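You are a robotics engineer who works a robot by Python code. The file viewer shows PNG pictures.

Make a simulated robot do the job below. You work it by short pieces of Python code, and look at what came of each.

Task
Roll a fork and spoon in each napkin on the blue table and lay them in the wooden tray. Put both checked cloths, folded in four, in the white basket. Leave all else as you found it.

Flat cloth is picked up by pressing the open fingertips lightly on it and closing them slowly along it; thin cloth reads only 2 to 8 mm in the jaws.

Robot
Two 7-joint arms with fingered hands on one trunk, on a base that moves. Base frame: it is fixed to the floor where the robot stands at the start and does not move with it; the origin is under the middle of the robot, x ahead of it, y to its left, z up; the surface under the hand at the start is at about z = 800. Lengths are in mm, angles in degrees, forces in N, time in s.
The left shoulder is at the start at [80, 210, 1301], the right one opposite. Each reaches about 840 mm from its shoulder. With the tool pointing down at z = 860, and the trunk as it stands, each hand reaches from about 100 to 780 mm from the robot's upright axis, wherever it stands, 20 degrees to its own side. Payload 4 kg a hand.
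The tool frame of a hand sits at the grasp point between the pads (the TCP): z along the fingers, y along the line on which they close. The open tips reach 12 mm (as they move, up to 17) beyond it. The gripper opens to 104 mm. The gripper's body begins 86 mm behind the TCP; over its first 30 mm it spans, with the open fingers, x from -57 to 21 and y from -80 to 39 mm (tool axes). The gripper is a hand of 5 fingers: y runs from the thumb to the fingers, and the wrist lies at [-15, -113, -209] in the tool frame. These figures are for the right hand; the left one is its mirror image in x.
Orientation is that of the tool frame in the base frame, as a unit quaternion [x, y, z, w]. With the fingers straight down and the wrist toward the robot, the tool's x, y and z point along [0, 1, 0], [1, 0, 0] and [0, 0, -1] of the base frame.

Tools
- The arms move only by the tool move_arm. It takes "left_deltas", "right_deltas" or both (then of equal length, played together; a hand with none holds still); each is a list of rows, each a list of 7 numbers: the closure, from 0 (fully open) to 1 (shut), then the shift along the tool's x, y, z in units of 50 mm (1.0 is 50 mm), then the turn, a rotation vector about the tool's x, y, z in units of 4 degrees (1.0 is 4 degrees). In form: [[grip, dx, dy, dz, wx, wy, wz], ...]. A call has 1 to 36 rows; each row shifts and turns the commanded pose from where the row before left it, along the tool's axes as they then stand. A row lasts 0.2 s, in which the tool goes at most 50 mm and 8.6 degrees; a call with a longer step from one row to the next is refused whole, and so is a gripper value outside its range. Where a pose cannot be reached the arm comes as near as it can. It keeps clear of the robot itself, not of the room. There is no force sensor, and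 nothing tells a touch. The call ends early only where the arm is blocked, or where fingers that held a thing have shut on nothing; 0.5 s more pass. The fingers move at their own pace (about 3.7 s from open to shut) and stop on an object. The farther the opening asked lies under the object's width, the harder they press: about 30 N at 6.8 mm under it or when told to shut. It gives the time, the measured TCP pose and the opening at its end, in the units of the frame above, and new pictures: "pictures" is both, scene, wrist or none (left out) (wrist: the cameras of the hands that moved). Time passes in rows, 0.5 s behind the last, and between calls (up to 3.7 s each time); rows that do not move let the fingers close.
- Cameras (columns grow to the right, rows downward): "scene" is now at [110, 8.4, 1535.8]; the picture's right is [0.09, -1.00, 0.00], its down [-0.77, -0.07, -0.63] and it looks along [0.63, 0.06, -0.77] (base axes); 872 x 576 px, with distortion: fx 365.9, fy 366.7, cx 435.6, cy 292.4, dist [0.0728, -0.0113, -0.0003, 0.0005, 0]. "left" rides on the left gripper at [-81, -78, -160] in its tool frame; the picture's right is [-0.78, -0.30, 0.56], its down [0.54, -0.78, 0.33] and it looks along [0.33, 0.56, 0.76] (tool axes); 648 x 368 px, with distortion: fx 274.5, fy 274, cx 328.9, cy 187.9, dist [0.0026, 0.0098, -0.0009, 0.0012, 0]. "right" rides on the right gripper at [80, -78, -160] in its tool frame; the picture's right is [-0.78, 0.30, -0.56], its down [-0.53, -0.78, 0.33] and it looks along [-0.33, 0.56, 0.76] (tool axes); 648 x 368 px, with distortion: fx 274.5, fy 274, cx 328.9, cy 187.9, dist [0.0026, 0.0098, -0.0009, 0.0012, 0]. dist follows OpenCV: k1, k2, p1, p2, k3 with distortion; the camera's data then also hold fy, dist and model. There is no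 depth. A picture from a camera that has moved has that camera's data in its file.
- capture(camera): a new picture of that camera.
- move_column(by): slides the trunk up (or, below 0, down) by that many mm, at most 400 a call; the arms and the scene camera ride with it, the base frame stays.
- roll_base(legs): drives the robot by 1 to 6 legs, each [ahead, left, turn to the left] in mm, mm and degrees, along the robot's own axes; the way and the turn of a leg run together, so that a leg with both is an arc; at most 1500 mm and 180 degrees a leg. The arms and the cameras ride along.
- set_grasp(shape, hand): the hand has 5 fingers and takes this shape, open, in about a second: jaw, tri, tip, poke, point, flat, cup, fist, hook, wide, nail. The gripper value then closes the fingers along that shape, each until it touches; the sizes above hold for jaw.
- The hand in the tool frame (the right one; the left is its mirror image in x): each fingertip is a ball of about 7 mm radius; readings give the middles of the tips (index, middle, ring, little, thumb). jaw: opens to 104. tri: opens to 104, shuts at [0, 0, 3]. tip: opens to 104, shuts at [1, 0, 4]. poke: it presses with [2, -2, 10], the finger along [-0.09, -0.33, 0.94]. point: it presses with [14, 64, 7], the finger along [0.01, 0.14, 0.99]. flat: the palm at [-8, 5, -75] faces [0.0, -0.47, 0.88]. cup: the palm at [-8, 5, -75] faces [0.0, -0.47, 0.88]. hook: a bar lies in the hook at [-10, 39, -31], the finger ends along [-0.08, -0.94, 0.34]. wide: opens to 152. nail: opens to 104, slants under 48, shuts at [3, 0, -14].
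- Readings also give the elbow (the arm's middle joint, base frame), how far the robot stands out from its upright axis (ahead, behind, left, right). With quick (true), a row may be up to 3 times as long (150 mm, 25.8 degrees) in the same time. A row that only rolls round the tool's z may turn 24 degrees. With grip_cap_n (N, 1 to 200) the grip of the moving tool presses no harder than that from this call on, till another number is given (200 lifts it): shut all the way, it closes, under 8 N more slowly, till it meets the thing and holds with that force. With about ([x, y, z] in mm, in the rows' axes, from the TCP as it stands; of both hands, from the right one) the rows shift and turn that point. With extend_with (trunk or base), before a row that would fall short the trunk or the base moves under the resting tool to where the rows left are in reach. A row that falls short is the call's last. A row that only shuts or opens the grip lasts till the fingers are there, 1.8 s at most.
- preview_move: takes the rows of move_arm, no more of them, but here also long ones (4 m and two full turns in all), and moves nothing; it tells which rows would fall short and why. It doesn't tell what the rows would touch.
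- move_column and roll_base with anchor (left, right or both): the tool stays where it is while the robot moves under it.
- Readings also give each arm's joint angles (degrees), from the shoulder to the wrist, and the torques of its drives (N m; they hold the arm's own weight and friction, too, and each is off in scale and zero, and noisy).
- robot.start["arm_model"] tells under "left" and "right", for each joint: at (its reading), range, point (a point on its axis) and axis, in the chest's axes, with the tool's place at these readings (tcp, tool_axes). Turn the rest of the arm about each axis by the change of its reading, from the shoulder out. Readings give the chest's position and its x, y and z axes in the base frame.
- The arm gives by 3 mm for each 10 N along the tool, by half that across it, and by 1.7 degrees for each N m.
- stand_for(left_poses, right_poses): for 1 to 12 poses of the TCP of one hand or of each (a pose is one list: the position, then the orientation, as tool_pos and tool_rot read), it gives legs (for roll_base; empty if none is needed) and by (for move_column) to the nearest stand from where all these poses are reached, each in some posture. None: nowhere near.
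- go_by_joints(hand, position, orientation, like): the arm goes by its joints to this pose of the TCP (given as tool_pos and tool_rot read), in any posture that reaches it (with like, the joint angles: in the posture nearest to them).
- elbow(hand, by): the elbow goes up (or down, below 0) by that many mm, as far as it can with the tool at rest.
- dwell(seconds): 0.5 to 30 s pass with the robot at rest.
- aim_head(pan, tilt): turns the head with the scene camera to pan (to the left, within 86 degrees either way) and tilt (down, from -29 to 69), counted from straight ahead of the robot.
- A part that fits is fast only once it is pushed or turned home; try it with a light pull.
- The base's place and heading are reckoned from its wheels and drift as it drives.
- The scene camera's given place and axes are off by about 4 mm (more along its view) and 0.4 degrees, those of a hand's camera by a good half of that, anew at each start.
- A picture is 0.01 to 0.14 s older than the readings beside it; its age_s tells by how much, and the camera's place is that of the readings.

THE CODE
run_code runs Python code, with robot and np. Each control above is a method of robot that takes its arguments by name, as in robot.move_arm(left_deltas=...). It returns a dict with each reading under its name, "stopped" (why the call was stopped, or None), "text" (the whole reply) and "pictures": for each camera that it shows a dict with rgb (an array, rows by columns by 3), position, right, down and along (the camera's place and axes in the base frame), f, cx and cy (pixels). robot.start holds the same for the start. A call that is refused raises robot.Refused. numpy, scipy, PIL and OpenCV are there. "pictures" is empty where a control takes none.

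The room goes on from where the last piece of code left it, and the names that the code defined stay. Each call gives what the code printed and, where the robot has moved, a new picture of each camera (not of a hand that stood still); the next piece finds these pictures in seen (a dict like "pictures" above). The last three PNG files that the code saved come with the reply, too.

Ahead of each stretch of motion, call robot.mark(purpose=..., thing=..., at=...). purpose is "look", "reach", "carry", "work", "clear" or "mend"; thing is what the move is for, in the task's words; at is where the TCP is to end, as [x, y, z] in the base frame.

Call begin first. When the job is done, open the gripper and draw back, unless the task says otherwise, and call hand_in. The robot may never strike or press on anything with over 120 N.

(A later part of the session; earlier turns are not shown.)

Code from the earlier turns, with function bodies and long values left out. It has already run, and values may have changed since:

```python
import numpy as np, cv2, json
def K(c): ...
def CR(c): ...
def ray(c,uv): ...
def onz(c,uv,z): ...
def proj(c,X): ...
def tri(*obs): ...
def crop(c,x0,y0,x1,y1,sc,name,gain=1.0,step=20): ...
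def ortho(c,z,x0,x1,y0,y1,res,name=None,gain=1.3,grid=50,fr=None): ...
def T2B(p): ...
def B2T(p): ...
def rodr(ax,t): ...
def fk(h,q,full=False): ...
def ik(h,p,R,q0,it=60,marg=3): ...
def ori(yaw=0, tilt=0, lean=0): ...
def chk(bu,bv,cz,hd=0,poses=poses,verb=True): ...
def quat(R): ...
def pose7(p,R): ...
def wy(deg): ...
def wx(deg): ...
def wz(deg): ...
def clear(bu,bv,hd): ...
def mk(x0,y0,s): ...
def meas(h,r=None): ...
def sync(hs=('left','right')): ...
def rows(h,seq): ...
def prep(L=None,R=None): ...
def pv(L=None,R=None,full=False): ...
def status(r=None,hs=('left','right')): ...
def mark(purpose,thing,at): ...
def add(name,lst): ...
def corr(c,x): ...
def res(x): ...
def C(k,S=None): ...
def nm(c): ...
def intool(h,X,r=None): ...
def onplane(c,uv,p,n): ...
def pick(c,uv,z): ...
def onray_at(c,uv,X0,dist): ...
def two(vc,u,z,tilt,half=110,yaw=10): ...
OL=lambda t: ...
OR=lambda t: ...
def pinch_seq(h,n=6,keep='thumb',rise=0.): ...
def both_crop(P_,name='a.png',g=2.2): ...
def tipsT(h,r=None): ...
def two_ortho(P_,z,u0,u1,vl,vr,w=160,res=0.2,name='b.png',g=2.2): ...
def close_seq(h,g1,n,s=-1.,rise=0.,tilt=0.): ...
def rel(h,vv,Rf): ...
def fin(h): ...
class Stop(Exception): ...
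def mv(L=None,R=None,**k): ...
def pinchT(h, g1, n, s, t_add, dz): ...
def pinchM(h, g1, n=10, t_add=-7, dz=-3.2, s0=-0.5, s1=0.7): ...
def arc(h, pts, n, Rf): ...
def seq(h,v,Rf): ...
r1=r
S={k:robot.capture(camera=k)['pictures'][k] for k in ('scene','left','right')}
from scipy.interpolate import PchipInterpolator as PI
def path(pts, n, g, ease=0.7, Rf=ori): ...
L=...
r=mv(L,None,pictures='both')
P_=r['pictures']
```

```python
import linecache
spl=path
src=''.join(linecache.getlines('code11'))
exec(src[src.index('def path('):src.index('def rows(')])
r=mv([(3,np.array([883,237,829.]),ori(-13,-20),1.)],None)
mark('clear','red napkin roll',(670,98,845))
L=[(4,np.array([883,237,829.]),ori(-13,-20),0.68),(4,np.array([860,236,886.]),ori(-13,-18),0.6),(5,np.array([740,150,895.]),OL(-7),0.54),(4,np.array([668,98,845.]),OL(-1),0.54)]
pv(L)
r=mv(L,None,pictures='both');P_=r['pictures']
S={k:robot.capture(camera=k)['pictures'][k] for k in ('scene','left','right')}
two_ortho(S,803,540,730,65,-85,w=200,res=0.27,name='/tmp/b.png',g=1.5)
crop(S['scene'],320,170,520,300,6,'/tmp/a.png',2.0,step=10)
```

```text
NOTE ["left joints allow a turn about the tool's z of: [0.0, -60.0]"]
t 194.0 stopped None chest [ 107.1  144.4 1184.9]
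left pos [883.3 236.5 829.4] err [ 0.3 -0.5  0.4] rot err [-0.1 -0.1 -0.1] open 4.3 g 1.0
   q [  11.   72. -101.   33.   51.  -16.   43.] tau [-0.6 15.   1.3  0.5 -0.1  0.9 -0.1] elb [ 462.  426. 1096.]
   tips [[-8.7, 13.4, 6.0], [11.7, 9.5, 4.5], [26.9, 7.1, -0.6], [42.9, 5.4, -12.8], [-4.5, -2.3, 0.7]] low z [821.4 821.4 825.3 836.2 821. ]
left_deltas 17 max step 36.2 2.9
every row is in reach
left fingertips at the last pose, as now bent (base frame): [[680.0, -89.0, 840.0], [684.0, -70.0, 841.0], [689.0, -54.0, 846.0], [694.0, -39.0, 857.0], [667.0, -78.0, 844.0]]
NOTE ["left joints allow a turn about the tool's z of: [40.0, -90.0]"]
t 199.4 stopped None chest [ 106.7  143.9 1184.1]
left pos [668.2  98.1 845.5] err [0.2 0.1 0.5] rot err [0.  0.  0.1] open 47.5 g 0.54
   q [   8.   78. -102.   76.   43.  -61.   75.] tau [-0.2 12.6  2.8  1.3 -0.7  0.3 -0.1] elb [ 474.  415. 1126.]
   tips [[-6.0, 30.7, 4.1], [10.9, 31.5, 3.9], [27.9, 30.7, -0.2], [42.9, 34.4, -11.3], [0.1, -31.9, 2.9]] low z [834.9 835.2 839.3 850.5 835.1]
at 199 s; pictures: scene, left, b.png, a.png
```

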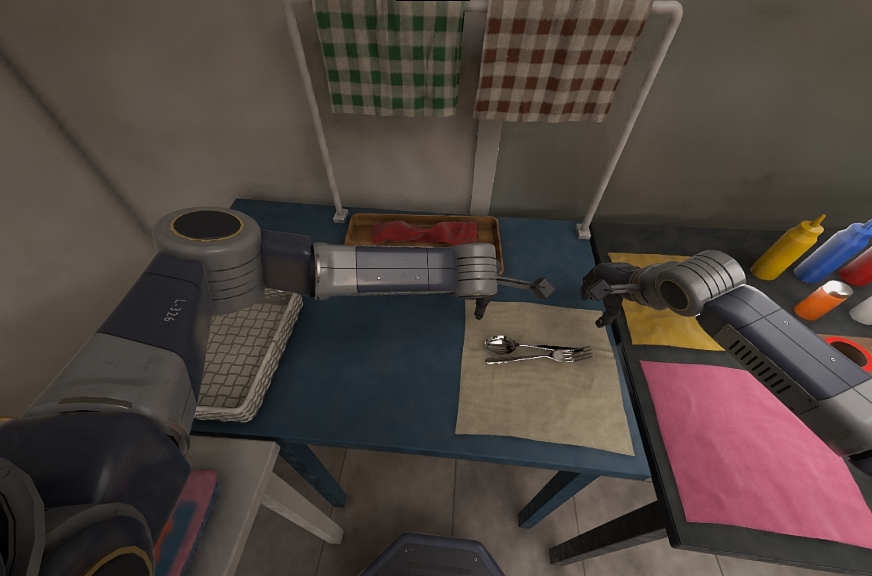

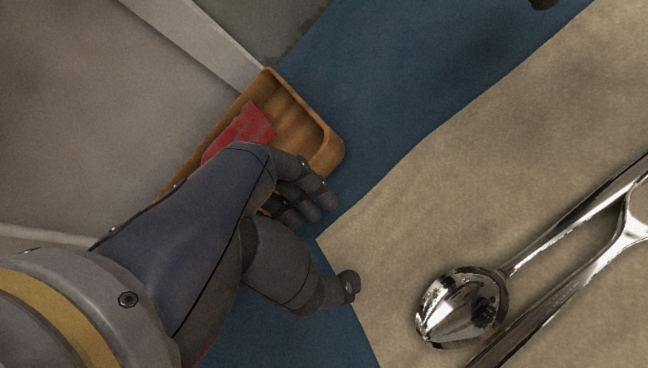

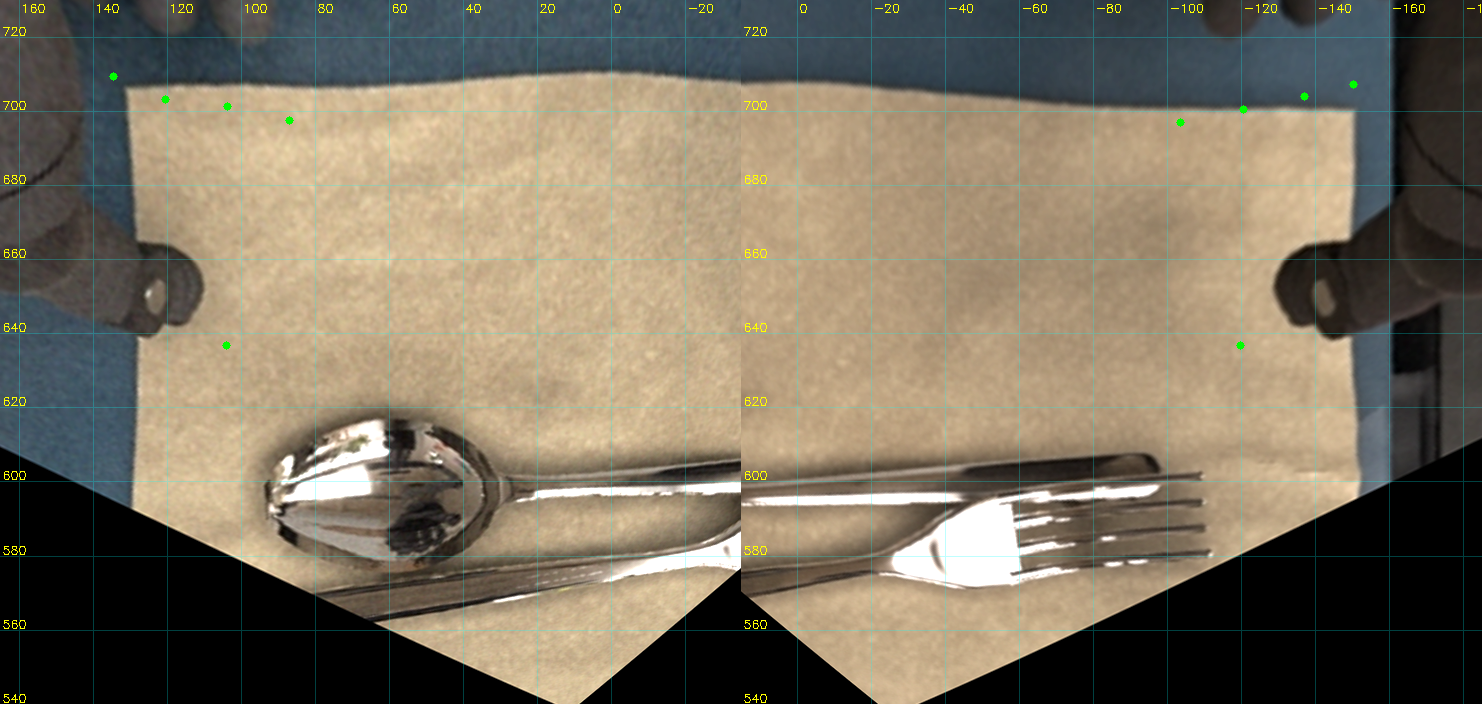

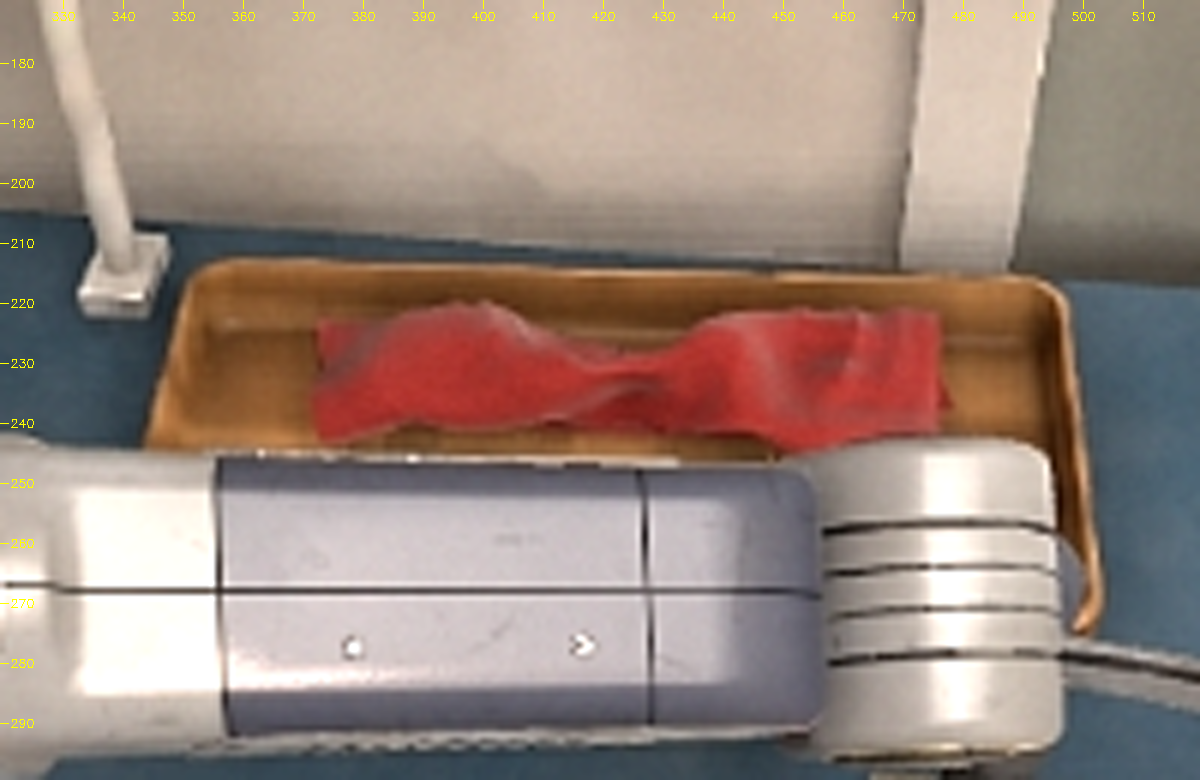

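```python
mark('reach','beige napkin, far edge',(668,98,809.3))
r=mv([(4,np.array([668,98,809.3]),OL(-1),0.54)],[(4,np.array([662.5,-114,809.3]),OR(-1),0.54)],grip_cap_n=20)
mark('work','beige napkin, far edge',(654,98,811))
r=mv(pinchM('left',0.8,8,-3.5,-2.0,-0.7,-0.6),pinchM('right',0.8,8,-3.5,-2.0,-0.7,-0.6),grip_cap_n=20,pictures='wrist');r1=r
def fin(h,s=-0.4,rise=2.8):
    s=close_seq(h,1,4,s,rise,0);return s+[s[-1]]*2
r=mv(fin('left'),fin('right'),grip_cap_n=15,pictures='wrist')
S={k:robot.capture(camera=k)['pictures'][k] for k in ('left','right')}
both_crop(r1['pictures'],'/tmp/b.png',1.6);both_crop(S,'/tmp/a.png',1.6)
```

```text
NOTE ["left joints allow a turn about the tool's z of: [40.0, -90.0]", "right joints allow a turn about the tool's z of: [170.0, -120.0]"]
t 200.5 stopped None chest [ 104.9  144.6 1184.9]
left pos [668.2  97.8 813.2] err [ 0.2 -0.2  3.9] rot err [-0.1 -0.1  0. ] open 47.8 g 0.54
   q [   7.   75. -105.   72.   40.  -57.   77.] tau [-0.6  9.6  1.3  1.1 -0.1  0.  -0.2] elb [ 471.  408. 1111.]
   tips [[-6.0, 30.7, 4.1], [10.9, 31.5, 3.9], [27.9, 30.7, -0.2], [42.9, 34.4, -11.3], [0.4, -32.0, 2.5]] low z [802.7 802.9 807.1 818.2 803.1]
right pos [ 662.3 -115.7  812.5] err [-0.2 -1.7  3.2] rot err [ 0.1 -0.1  0.2] open 47.5 g 0.54
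   q [ 61.  58. -91.  86.  45. -51.  21.] tau [ 0.   7.   3.1  2.6  0.1  0.2 -0.1] elb [ 286. -298. 1025.]
   tips [[5.6, 30.6, 4.4], [-11.6, 30.9, 3.4], [-28.5, 31.5, -0.1], [-42.1, 32.7, -12.2], [-0.2, -30.3, 3.0]] low z [801.7 802.7 806.3 818.4 801.9]
NOTE ["left joints allow a turn about the tool's z of: [40.0, -100.0]", "right joints allow a turn about the tool's z of: [180.0, -160.0]"]
t 202.6 stopped None chest [ 105.8  144.2 1185.1]
left pos [661.3  99.3 810.1] err [ 1.9 -0.2  2.8] rot err [ 0.1 -0.1 -0.2] open 18.6 g 0.8
   q [   8.   74. -106.   76.   33.  -58.   82.] tau [-0.5  9.5  1.2  2.1 -0.2  0.  -0. ] elb [ 469.  413. 1105.]
   tips [[-6.1, 10.3, 2.1], [11.4, 14.2, 2.2], [27.7, 14.8, -0.5], [42.7, 16.7, -12.3], [-1.0, 0.6, -2.2]] low z [801.7 802.2 805.2 817.4 805.3]
right pos [ 655.1 -116.5  809.8] err [ 1.3 -1.   2.5] rot err [ 0.2 -0.   0.2] open 20.5 g 0.8
   q [ 65.  55. -94.  90.  40. -48.  22.] tau [ 0.9  7.   3.1  2.9 -0.  -0.2  0. ] elb [ 266. -299. 1016.]
   tips [[5.7, 12.5, 2.3], [-10.7, 16.9, 3.3], [-27.2, 13.8, 0.2], [-41.7, 17.0, -12.1], [1.4, -5.4, -0.2]] low z [801.4 800.9 803.9 816.6 802.6]
NOTE ["left joints allow a turn about the tool's z of: [40.0, -100.0]", "right joints allow a turn about the tool's z of: [170.0, -160.0]"]
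t 204.3 stopped None chest [ 106.   144.2 1185.2]
left pos [655.7 100.6 811.7] err [0.5 0.4 1.6] rot err [ 0.2 -0.  -0. ] open 6.5 g 1.0
   q [   9.   74. -106.   78.   32.  -60.   83.] tau [-0.6 10.7  1.7  2.  -0.3  0.1 -0.1] elb [ 468.  415. 1105.]
   tips [[-6.3, 9.0, 3.4], [11.2, 7.3, 1.4], [28.7, 7.7, -0.1], [42.7, 8.5, -11.8], [-1.3, 1.5, -1.2]] low z [801.9 804.1 805.9 817.8 806. ]
right pos [ 649.7 -118.5  811.1] err [-0.  -2.2  1. ] rot err [0.1 0.1 0.1] open 4.6 g 1.0
   q [ 66.  55. -94.  91.  40. -48.  22.] tau [0.3 8.  4.1 4.  0.1 0.4 0.1] elb [ 260. -300. 1016.]
   tips [[5.6, 8.6, 3.8], [-10.8, 7.7, 1.9], [-27.9, 5.9, 0.7], [-43.1, 9.2, -11.9], [0.3, 1.4, -1.0]] low z [800.9 802.9 804.2 817.1 805.2]
at 205 s; pictures: scene, right, left, b.png, a.png
```

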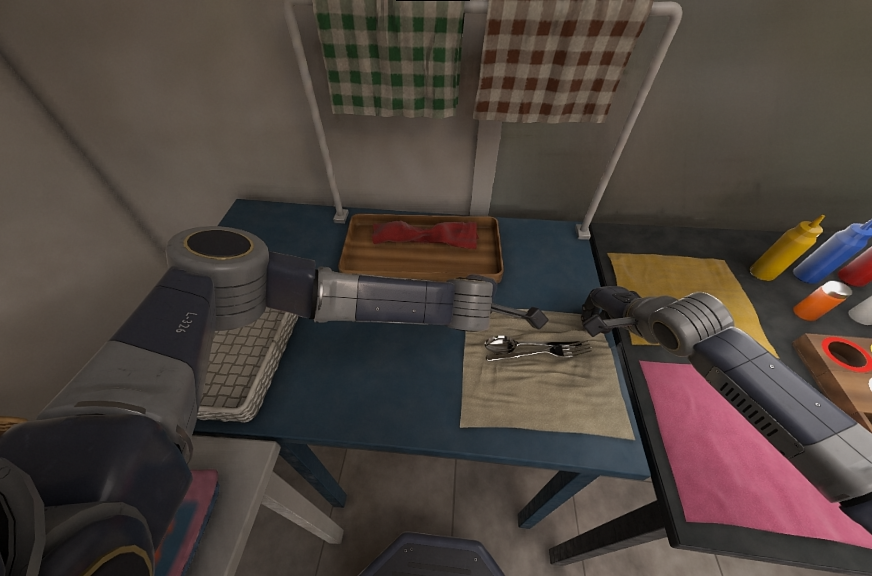

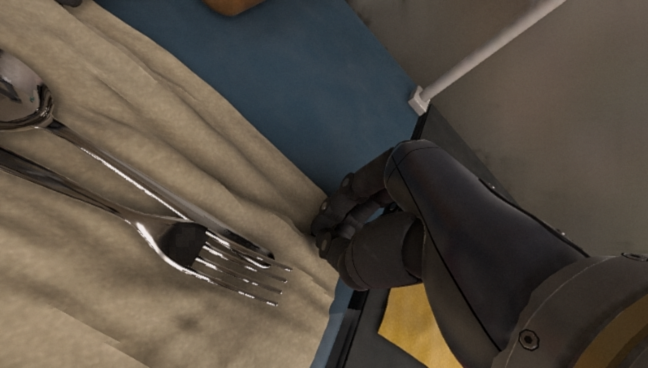

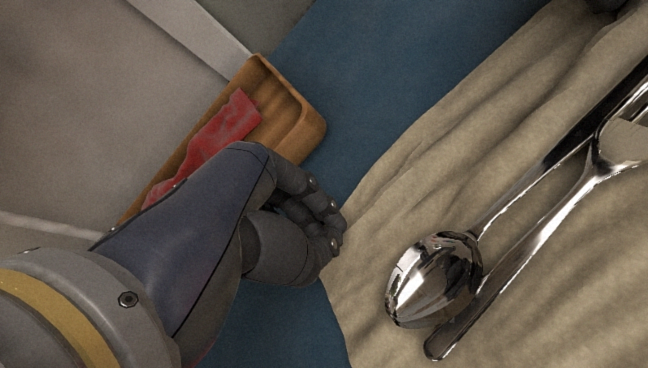

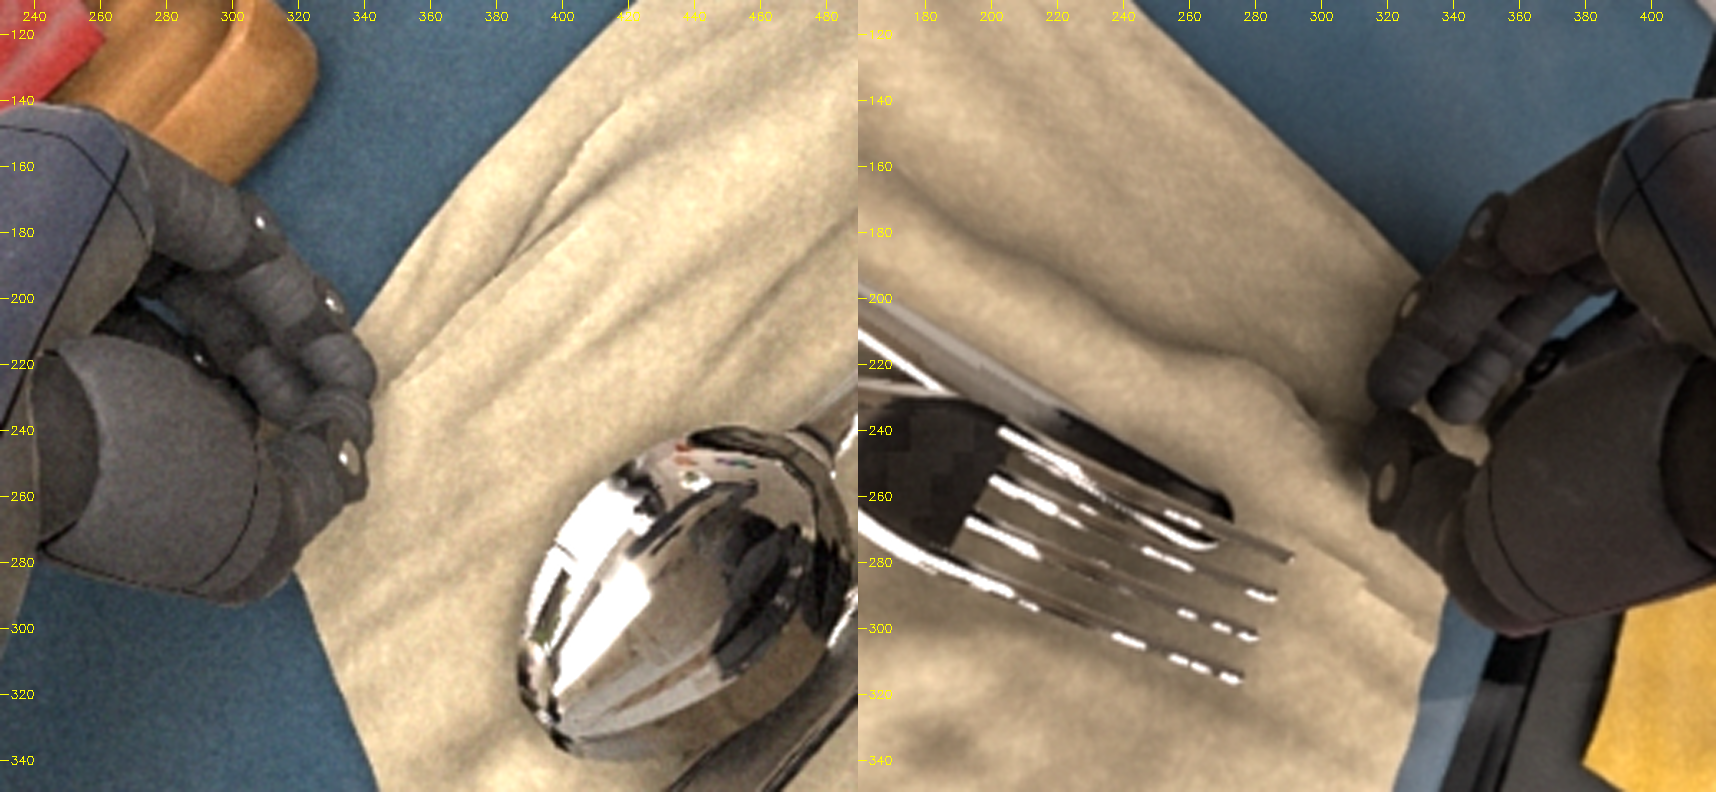

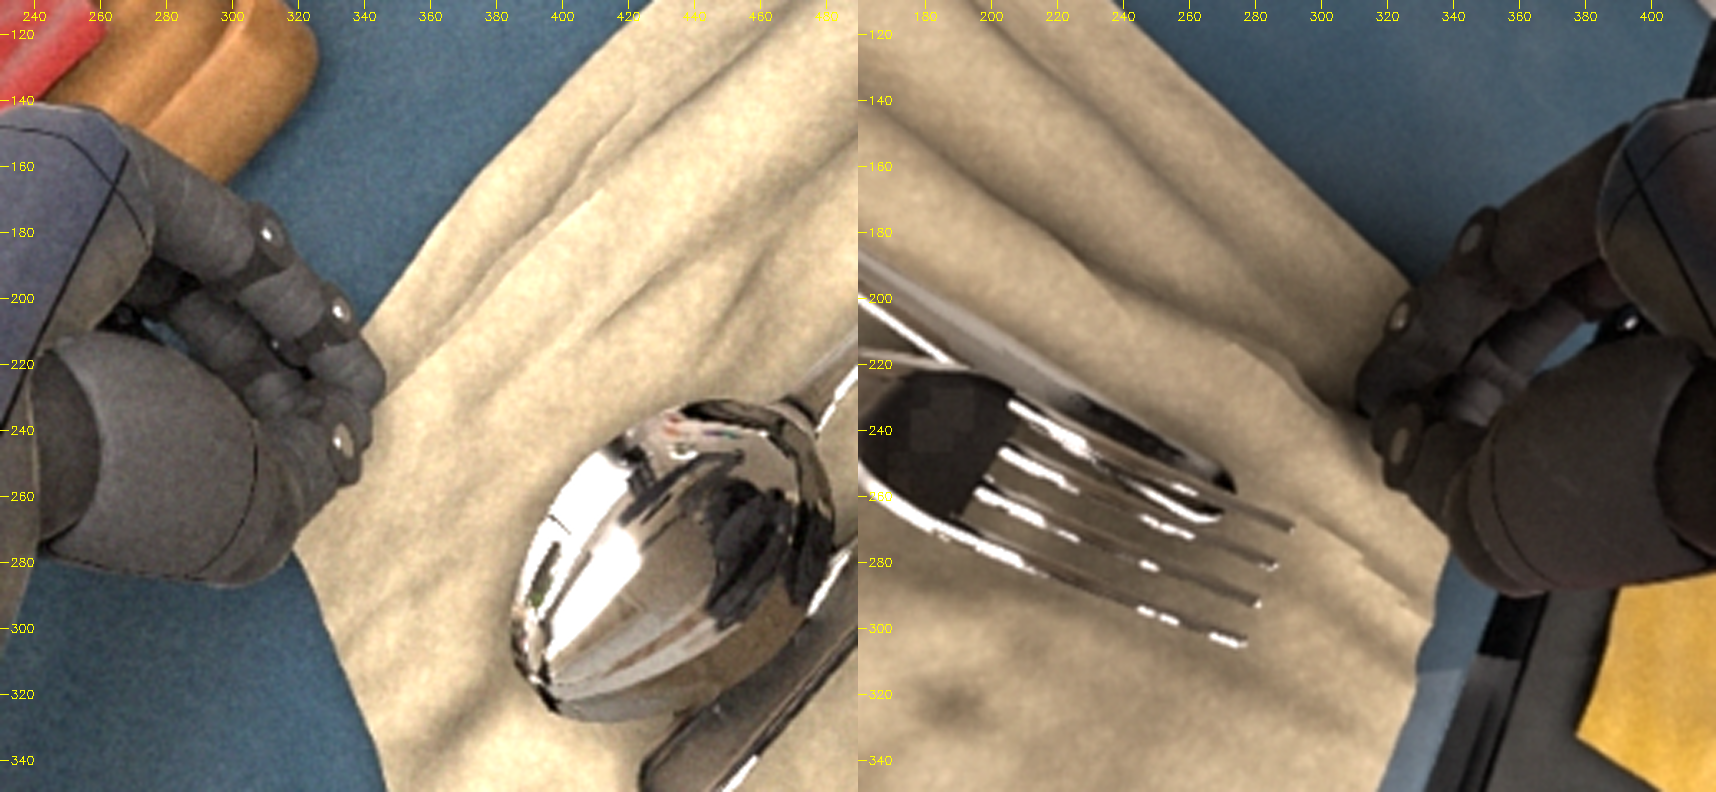

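```python
S={k:robot.capture(camera=k)['pictures'][k] for k in ('scene','left','right')}
two_ortho(S,803,530,730,55,-75,w=200,res=0.27,name='/tmp/b.png',g=1.5)
ortho(C('scene',S),803,380,760,-200,180,0.35,'/tmp/a.png',gain=1.4,grid=50,fr=T2B)
two_ortho(r1['pictures'],803,530,730,55,-75,w=200,res=0.27,name='/tmp/c.png',g=1.5)
```

```text
at 205 s; pictures: b.png, a.png, c.png
```

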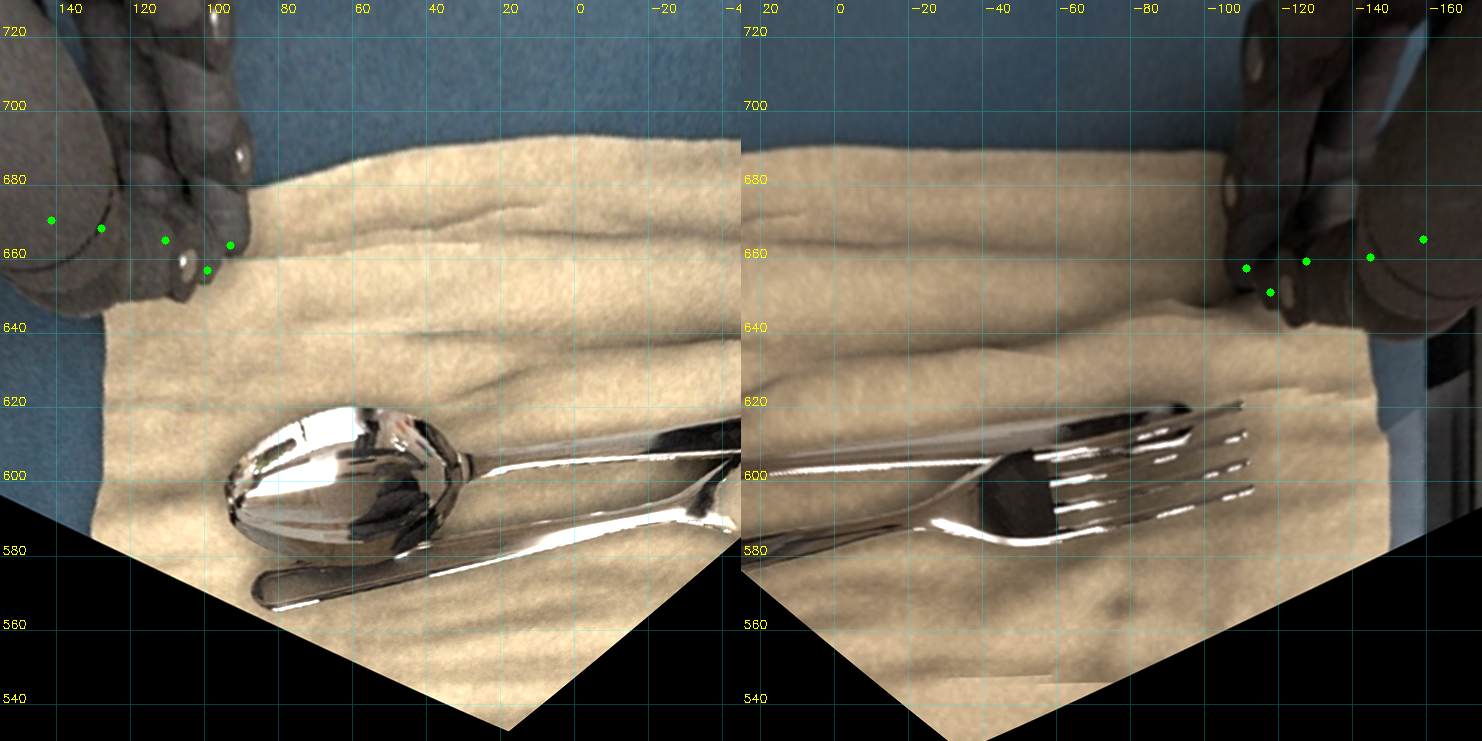

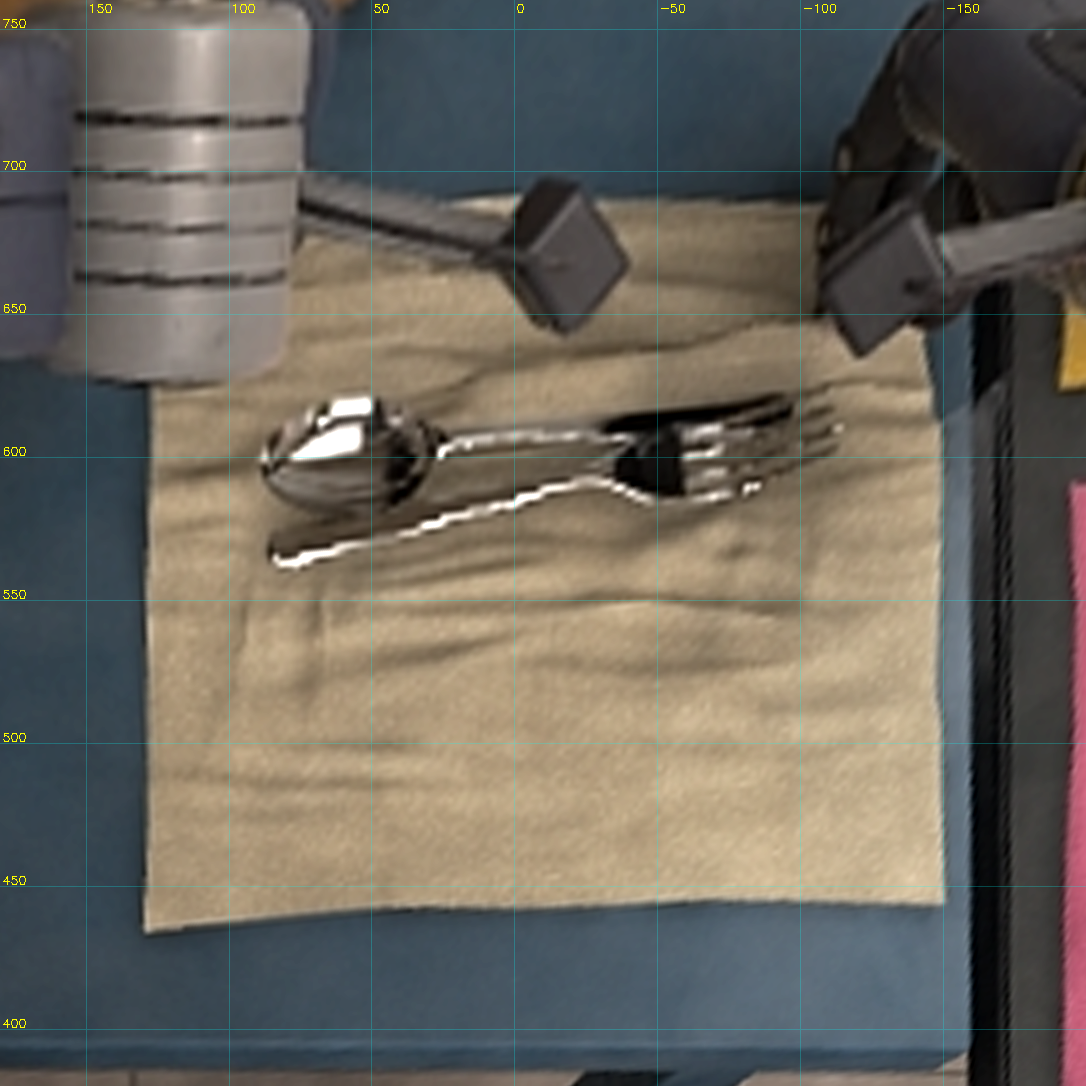

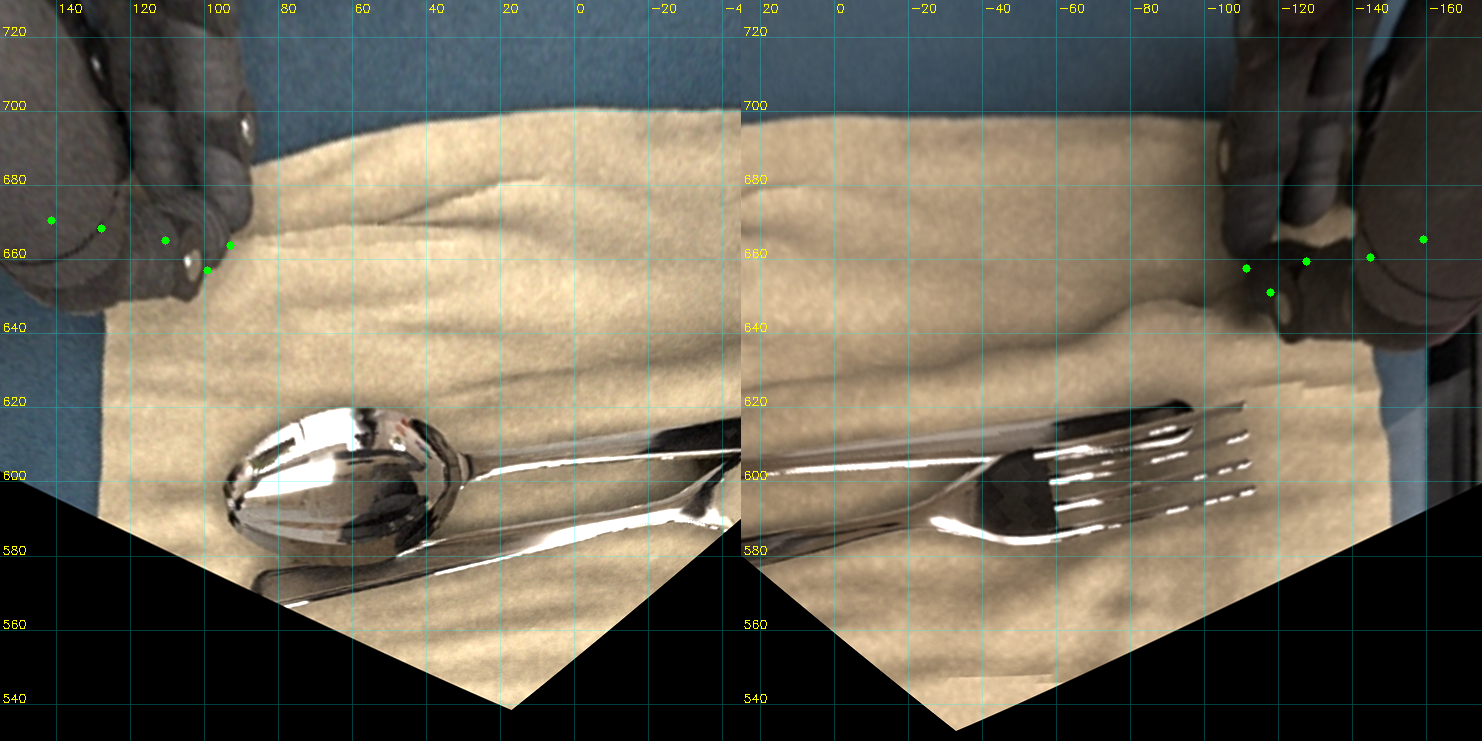

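```python
mark('mend','beige napkin, far edge',(650,100,826))
r=mv([(2,np.array([655,100,824.]),OL(-3),1.),(1,np.array([654,100,827.]),OL(-2),0.6),(5,np.array([650,100,826.]),OL(-1),0.6)],
     [(2,np.array([650,-116,824.]),OR(-3),1.),(1,np.array([652,-116,827.]),OR(-2),0.6),(5,np.array([657,-116,826.]),OR(-1),0.6)],grip_cap_n=10)
S={k:robot.capture(camera=k)['pictures'][k] for k in ('scene','left','right')}
two_ortho(S,803,560,730,65,-85,w=180,res=0.23,name='/tmp/b.png',g=1.5)
both_crop(S,'/tmp/a.png',1.6)
```

```text
NOTE ["left joints allow a turn about the tool's z of: [40.0, -100.0]", "right joints allow a turn about the tool's z of: [180.0, -130.0]"]
t 207.6 stopped None chest [ 106.6  144.  1184.7]
left pos [649.9  99.7 826. ] err [-0.1 -0.3  0. ] rot err [ 0.   0.  -0.1] open 39.7 g 0.6
   q [   9.   76. -105.   78.   39.  -61.   79.] tau [-0.5 12.   2.5  1.6 -0.7  0.2 -0. ] elb [ 471.  417. 1117.]
   tips [[-5.6, 27.8, 4.6], [11.3, 28.0, 3.7], [27.5, 27.8, -0.3], [42.3, 30.7, -12.9], [0.3, -29.7, 3.0]] low z [814.8 815.8 819.9 832.6 815.5]
right pos [ 656.9 -116.2  826.9] err [-0.1 -0.2  0.9] rot err [ 0.1 -0.1  0.1] open 41.6 g 0.6
   q [ 62.  59. -91.  90.  45. -53.  22.] tau [ 0.4  8.9  5.4  4.  -0.2  0.7  0.1] elb [ 282. -303. 1030.]
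   tips [[5.9, 27.8, 3.8], [-10.8, 27.6, 4.6], [-28.4, 27.3, 1.6], [-41.8, 29.3, -12.3], [-0.1, -29.0, 2.9]] low z [816.6 815.9 818.9 832.9 816.4]
at 208 s; pictures: scene, right, left, b.png, a.png
```

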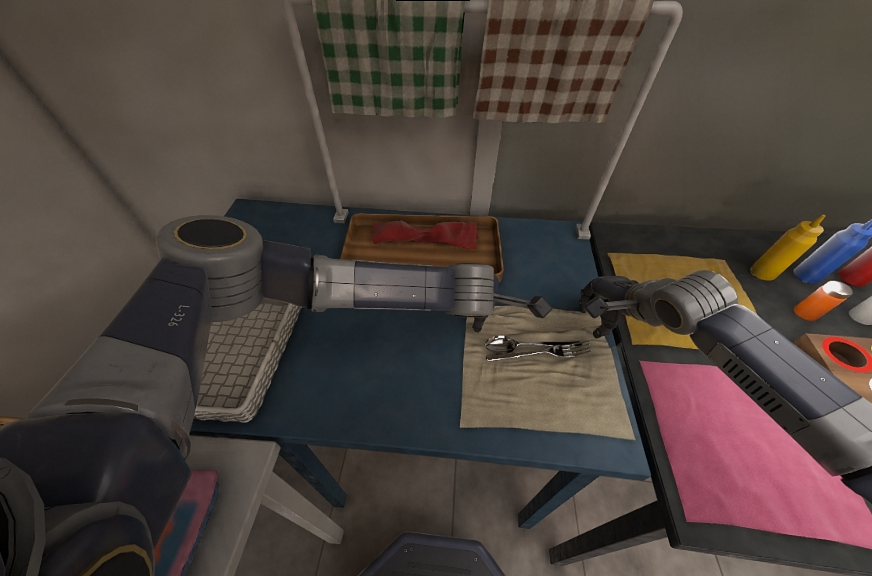

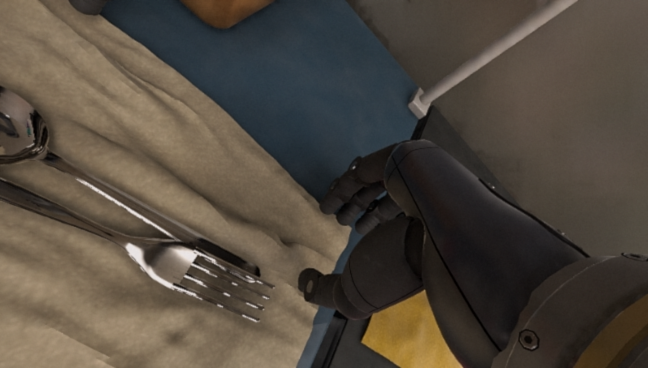

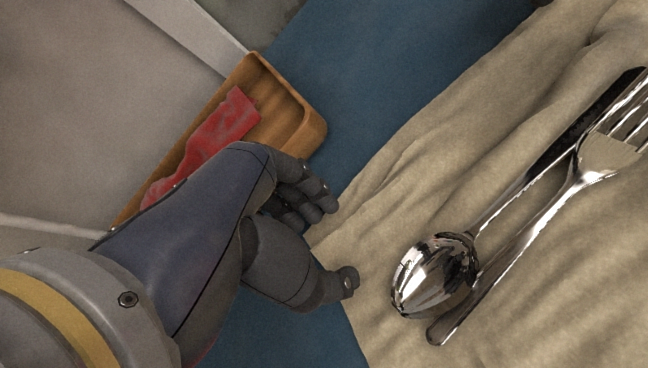

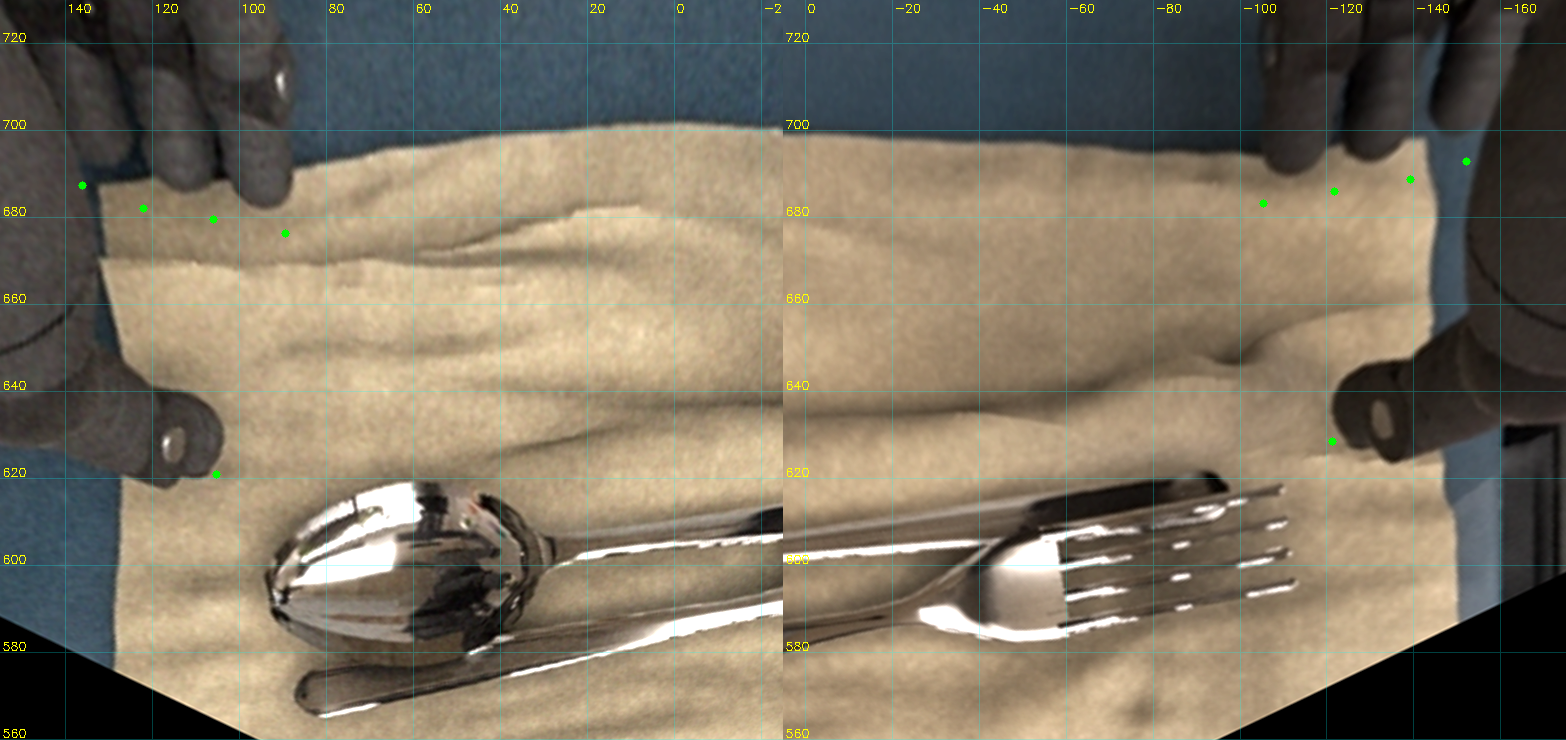

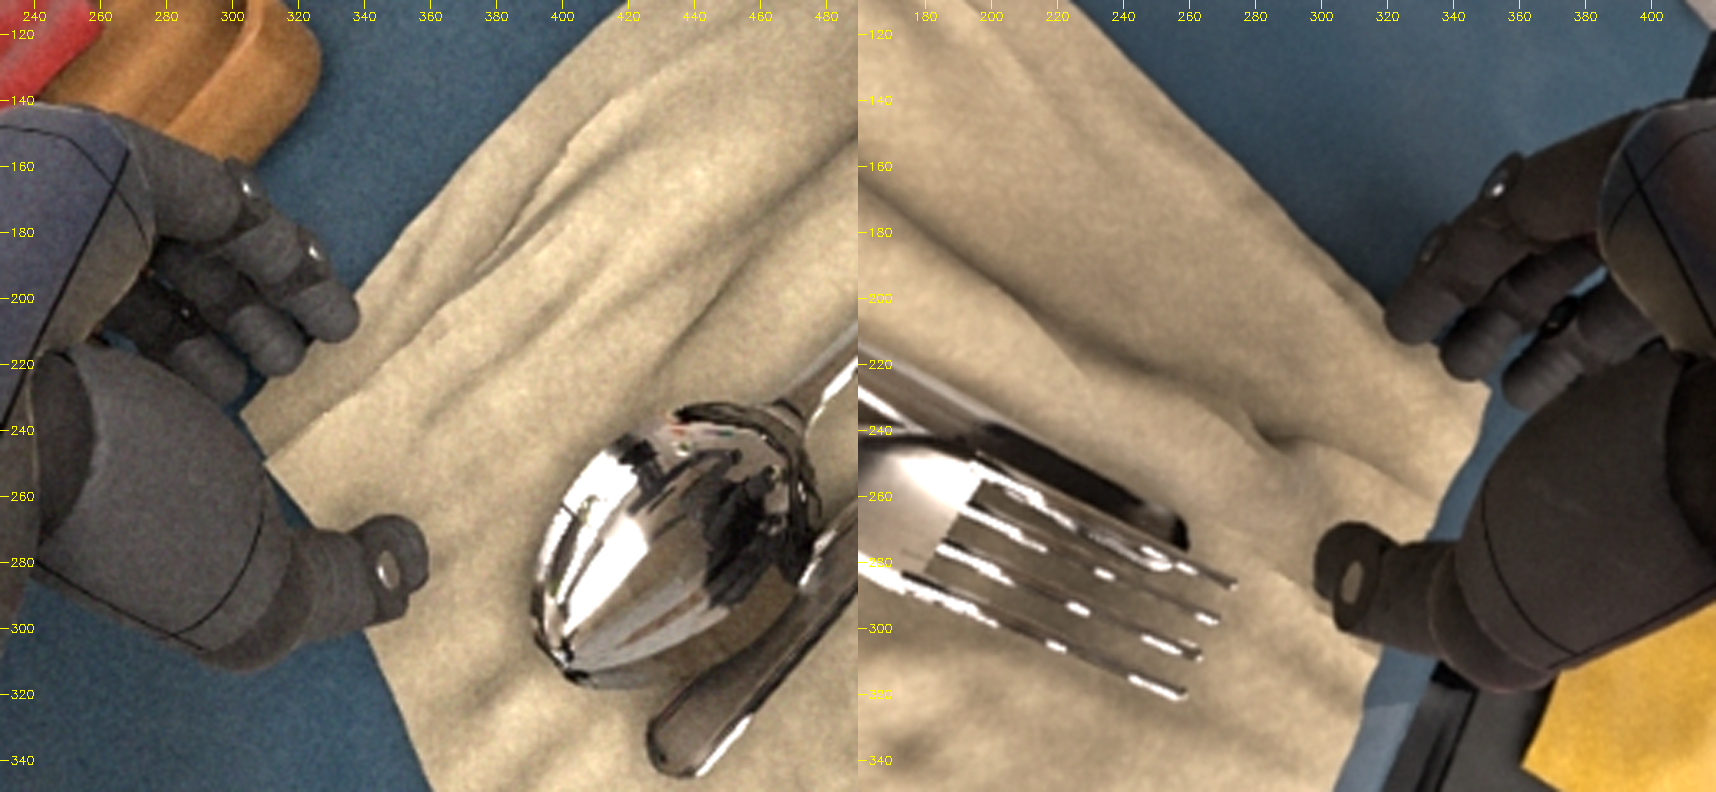

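```python
r=mv([(4,np.array([655.5,100,809.2]),OL(-1),0.54)],[(4,np.array([660.5,-116,809.]),OR(-1),0.54)],grip_cap_n=10)
mark('work','beige napkin, far edge',(645,100,811))
r=mv(pinchM('left',0.82,9,-1.5,-1.2,-0.5,-0.5),pinchM('right',0.82,9,-1.5,-1.2,-0.5,-0.5),grip_cap_n=10,pictures='wrist');r1=r
S={k:robot.capture(camera=k)['pictures'][k] for k in ('scene','left','right')}
two_ortho(S,803,560,730,65,-85,w=180,res=0.23,name='/tmp/b.png',g=1.5)
both_crop(S,'/tmp/a.png',1.6)
```

```text
NOTE ["left joints allow a turn about the tool's z of: [40.0, -90.0]", "right joints allow a turn about the tool's z of: [170.0, -120.0]"]
t 208.8 stopped None chest [ 104.7  144.6 1185. ]
left pos [655.1  99.5 813.3] err [-0.4 -0.5  4.1] rot err [-0.   0.3 -0.2] open 47.8 g 0.54
   q [   8.   74. -105.   76.   39.  -59.   78.] tau [-0.8 10.2  1.3  0.8 -0.2  0.1 -0.2] elb [ 470.  414. 1109.]
   tips [[-5.9, 31.0, 4.4], [10.7, 31.5, 3.6], [27.2, 32.2, -0.5], [42.6, 33.6, -11.4], [1.2, -32.2, 2.8]] low z [802.3 803.1 807.2 818.2 803.1]
right pos [ 659.8 -115.5  812.6] err [-0.7  0.5  3.6] rot err [-0.  -0.1  0. ] open 47.8 g 0.54
   q [ 61.  57. -91.  87.  44. -51.  21.] tau [-0.2  7.9  3.3  2.6  0.1  0.1 -0. ] elb [ 283. -297. 1024.]
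   tips [[6.1, 31.0, 4.4], [-11.3, 31.5, 3.3], [-27.6, 32.4, 1.4], [-42.1, 32.7, -12.0], [-1.1, -32.3, 2.6]] low z [801.8 802.9 804.9 818.4 802.4]
NOTE ["left joints allow a turn about the tool's z of: [40.0, -100.0]", "right joints allow a turn about the tool's z of: [180.0, -150.0]"]
t 211.2 stopped None chest [ 105.9  144.2 1184.3]
left pos [649.8 100.7 811.3] err [ 1.5 -0.5  3.3] rot err [ 0.1 -0.3  0.1] open 15.1 g 0.82
   q [   9.   74. -106.   78.   35.  -60.   82.] tau [-0.5  9.4  1.1  1.7  0.2 -0.2 -0.2] elb [ 468.  416. 1105.]
   tips [[-6.3, 9.3, 2.1], [11.1, 13.3, 3.0], [28.1, 11.6, 0.0], [42.7, 13.5, -11.7], [-1.5, -6.1, 0.2]] low z [802.6 802.  805.1 817.1 803.8]
right pos [ 653.8 -116.3  809.9] err [0.5 0.9 2.1] rot err [ 0.3 -0.3  0.2] open 18.9 g 0.82
   q [ 64.  56. -93.  89.  42. -49.  22.] tau [0.7 7.5 4.  3.5 0.  0.2 0. ] elb [ 272. -301. 1020.]
   tips [[5.9, 10.7, 2.2], [-10.7, 14.3, 1.8], [-28.1, 12.2, 1.5], [-43.4, 13.6, -12.2], [1.7, -6.4, -0.5]] low z [801.2 801.8 802.1 815.9 803.1]
at 211 s; pictures: scene, right, left, b.png, a.png
```

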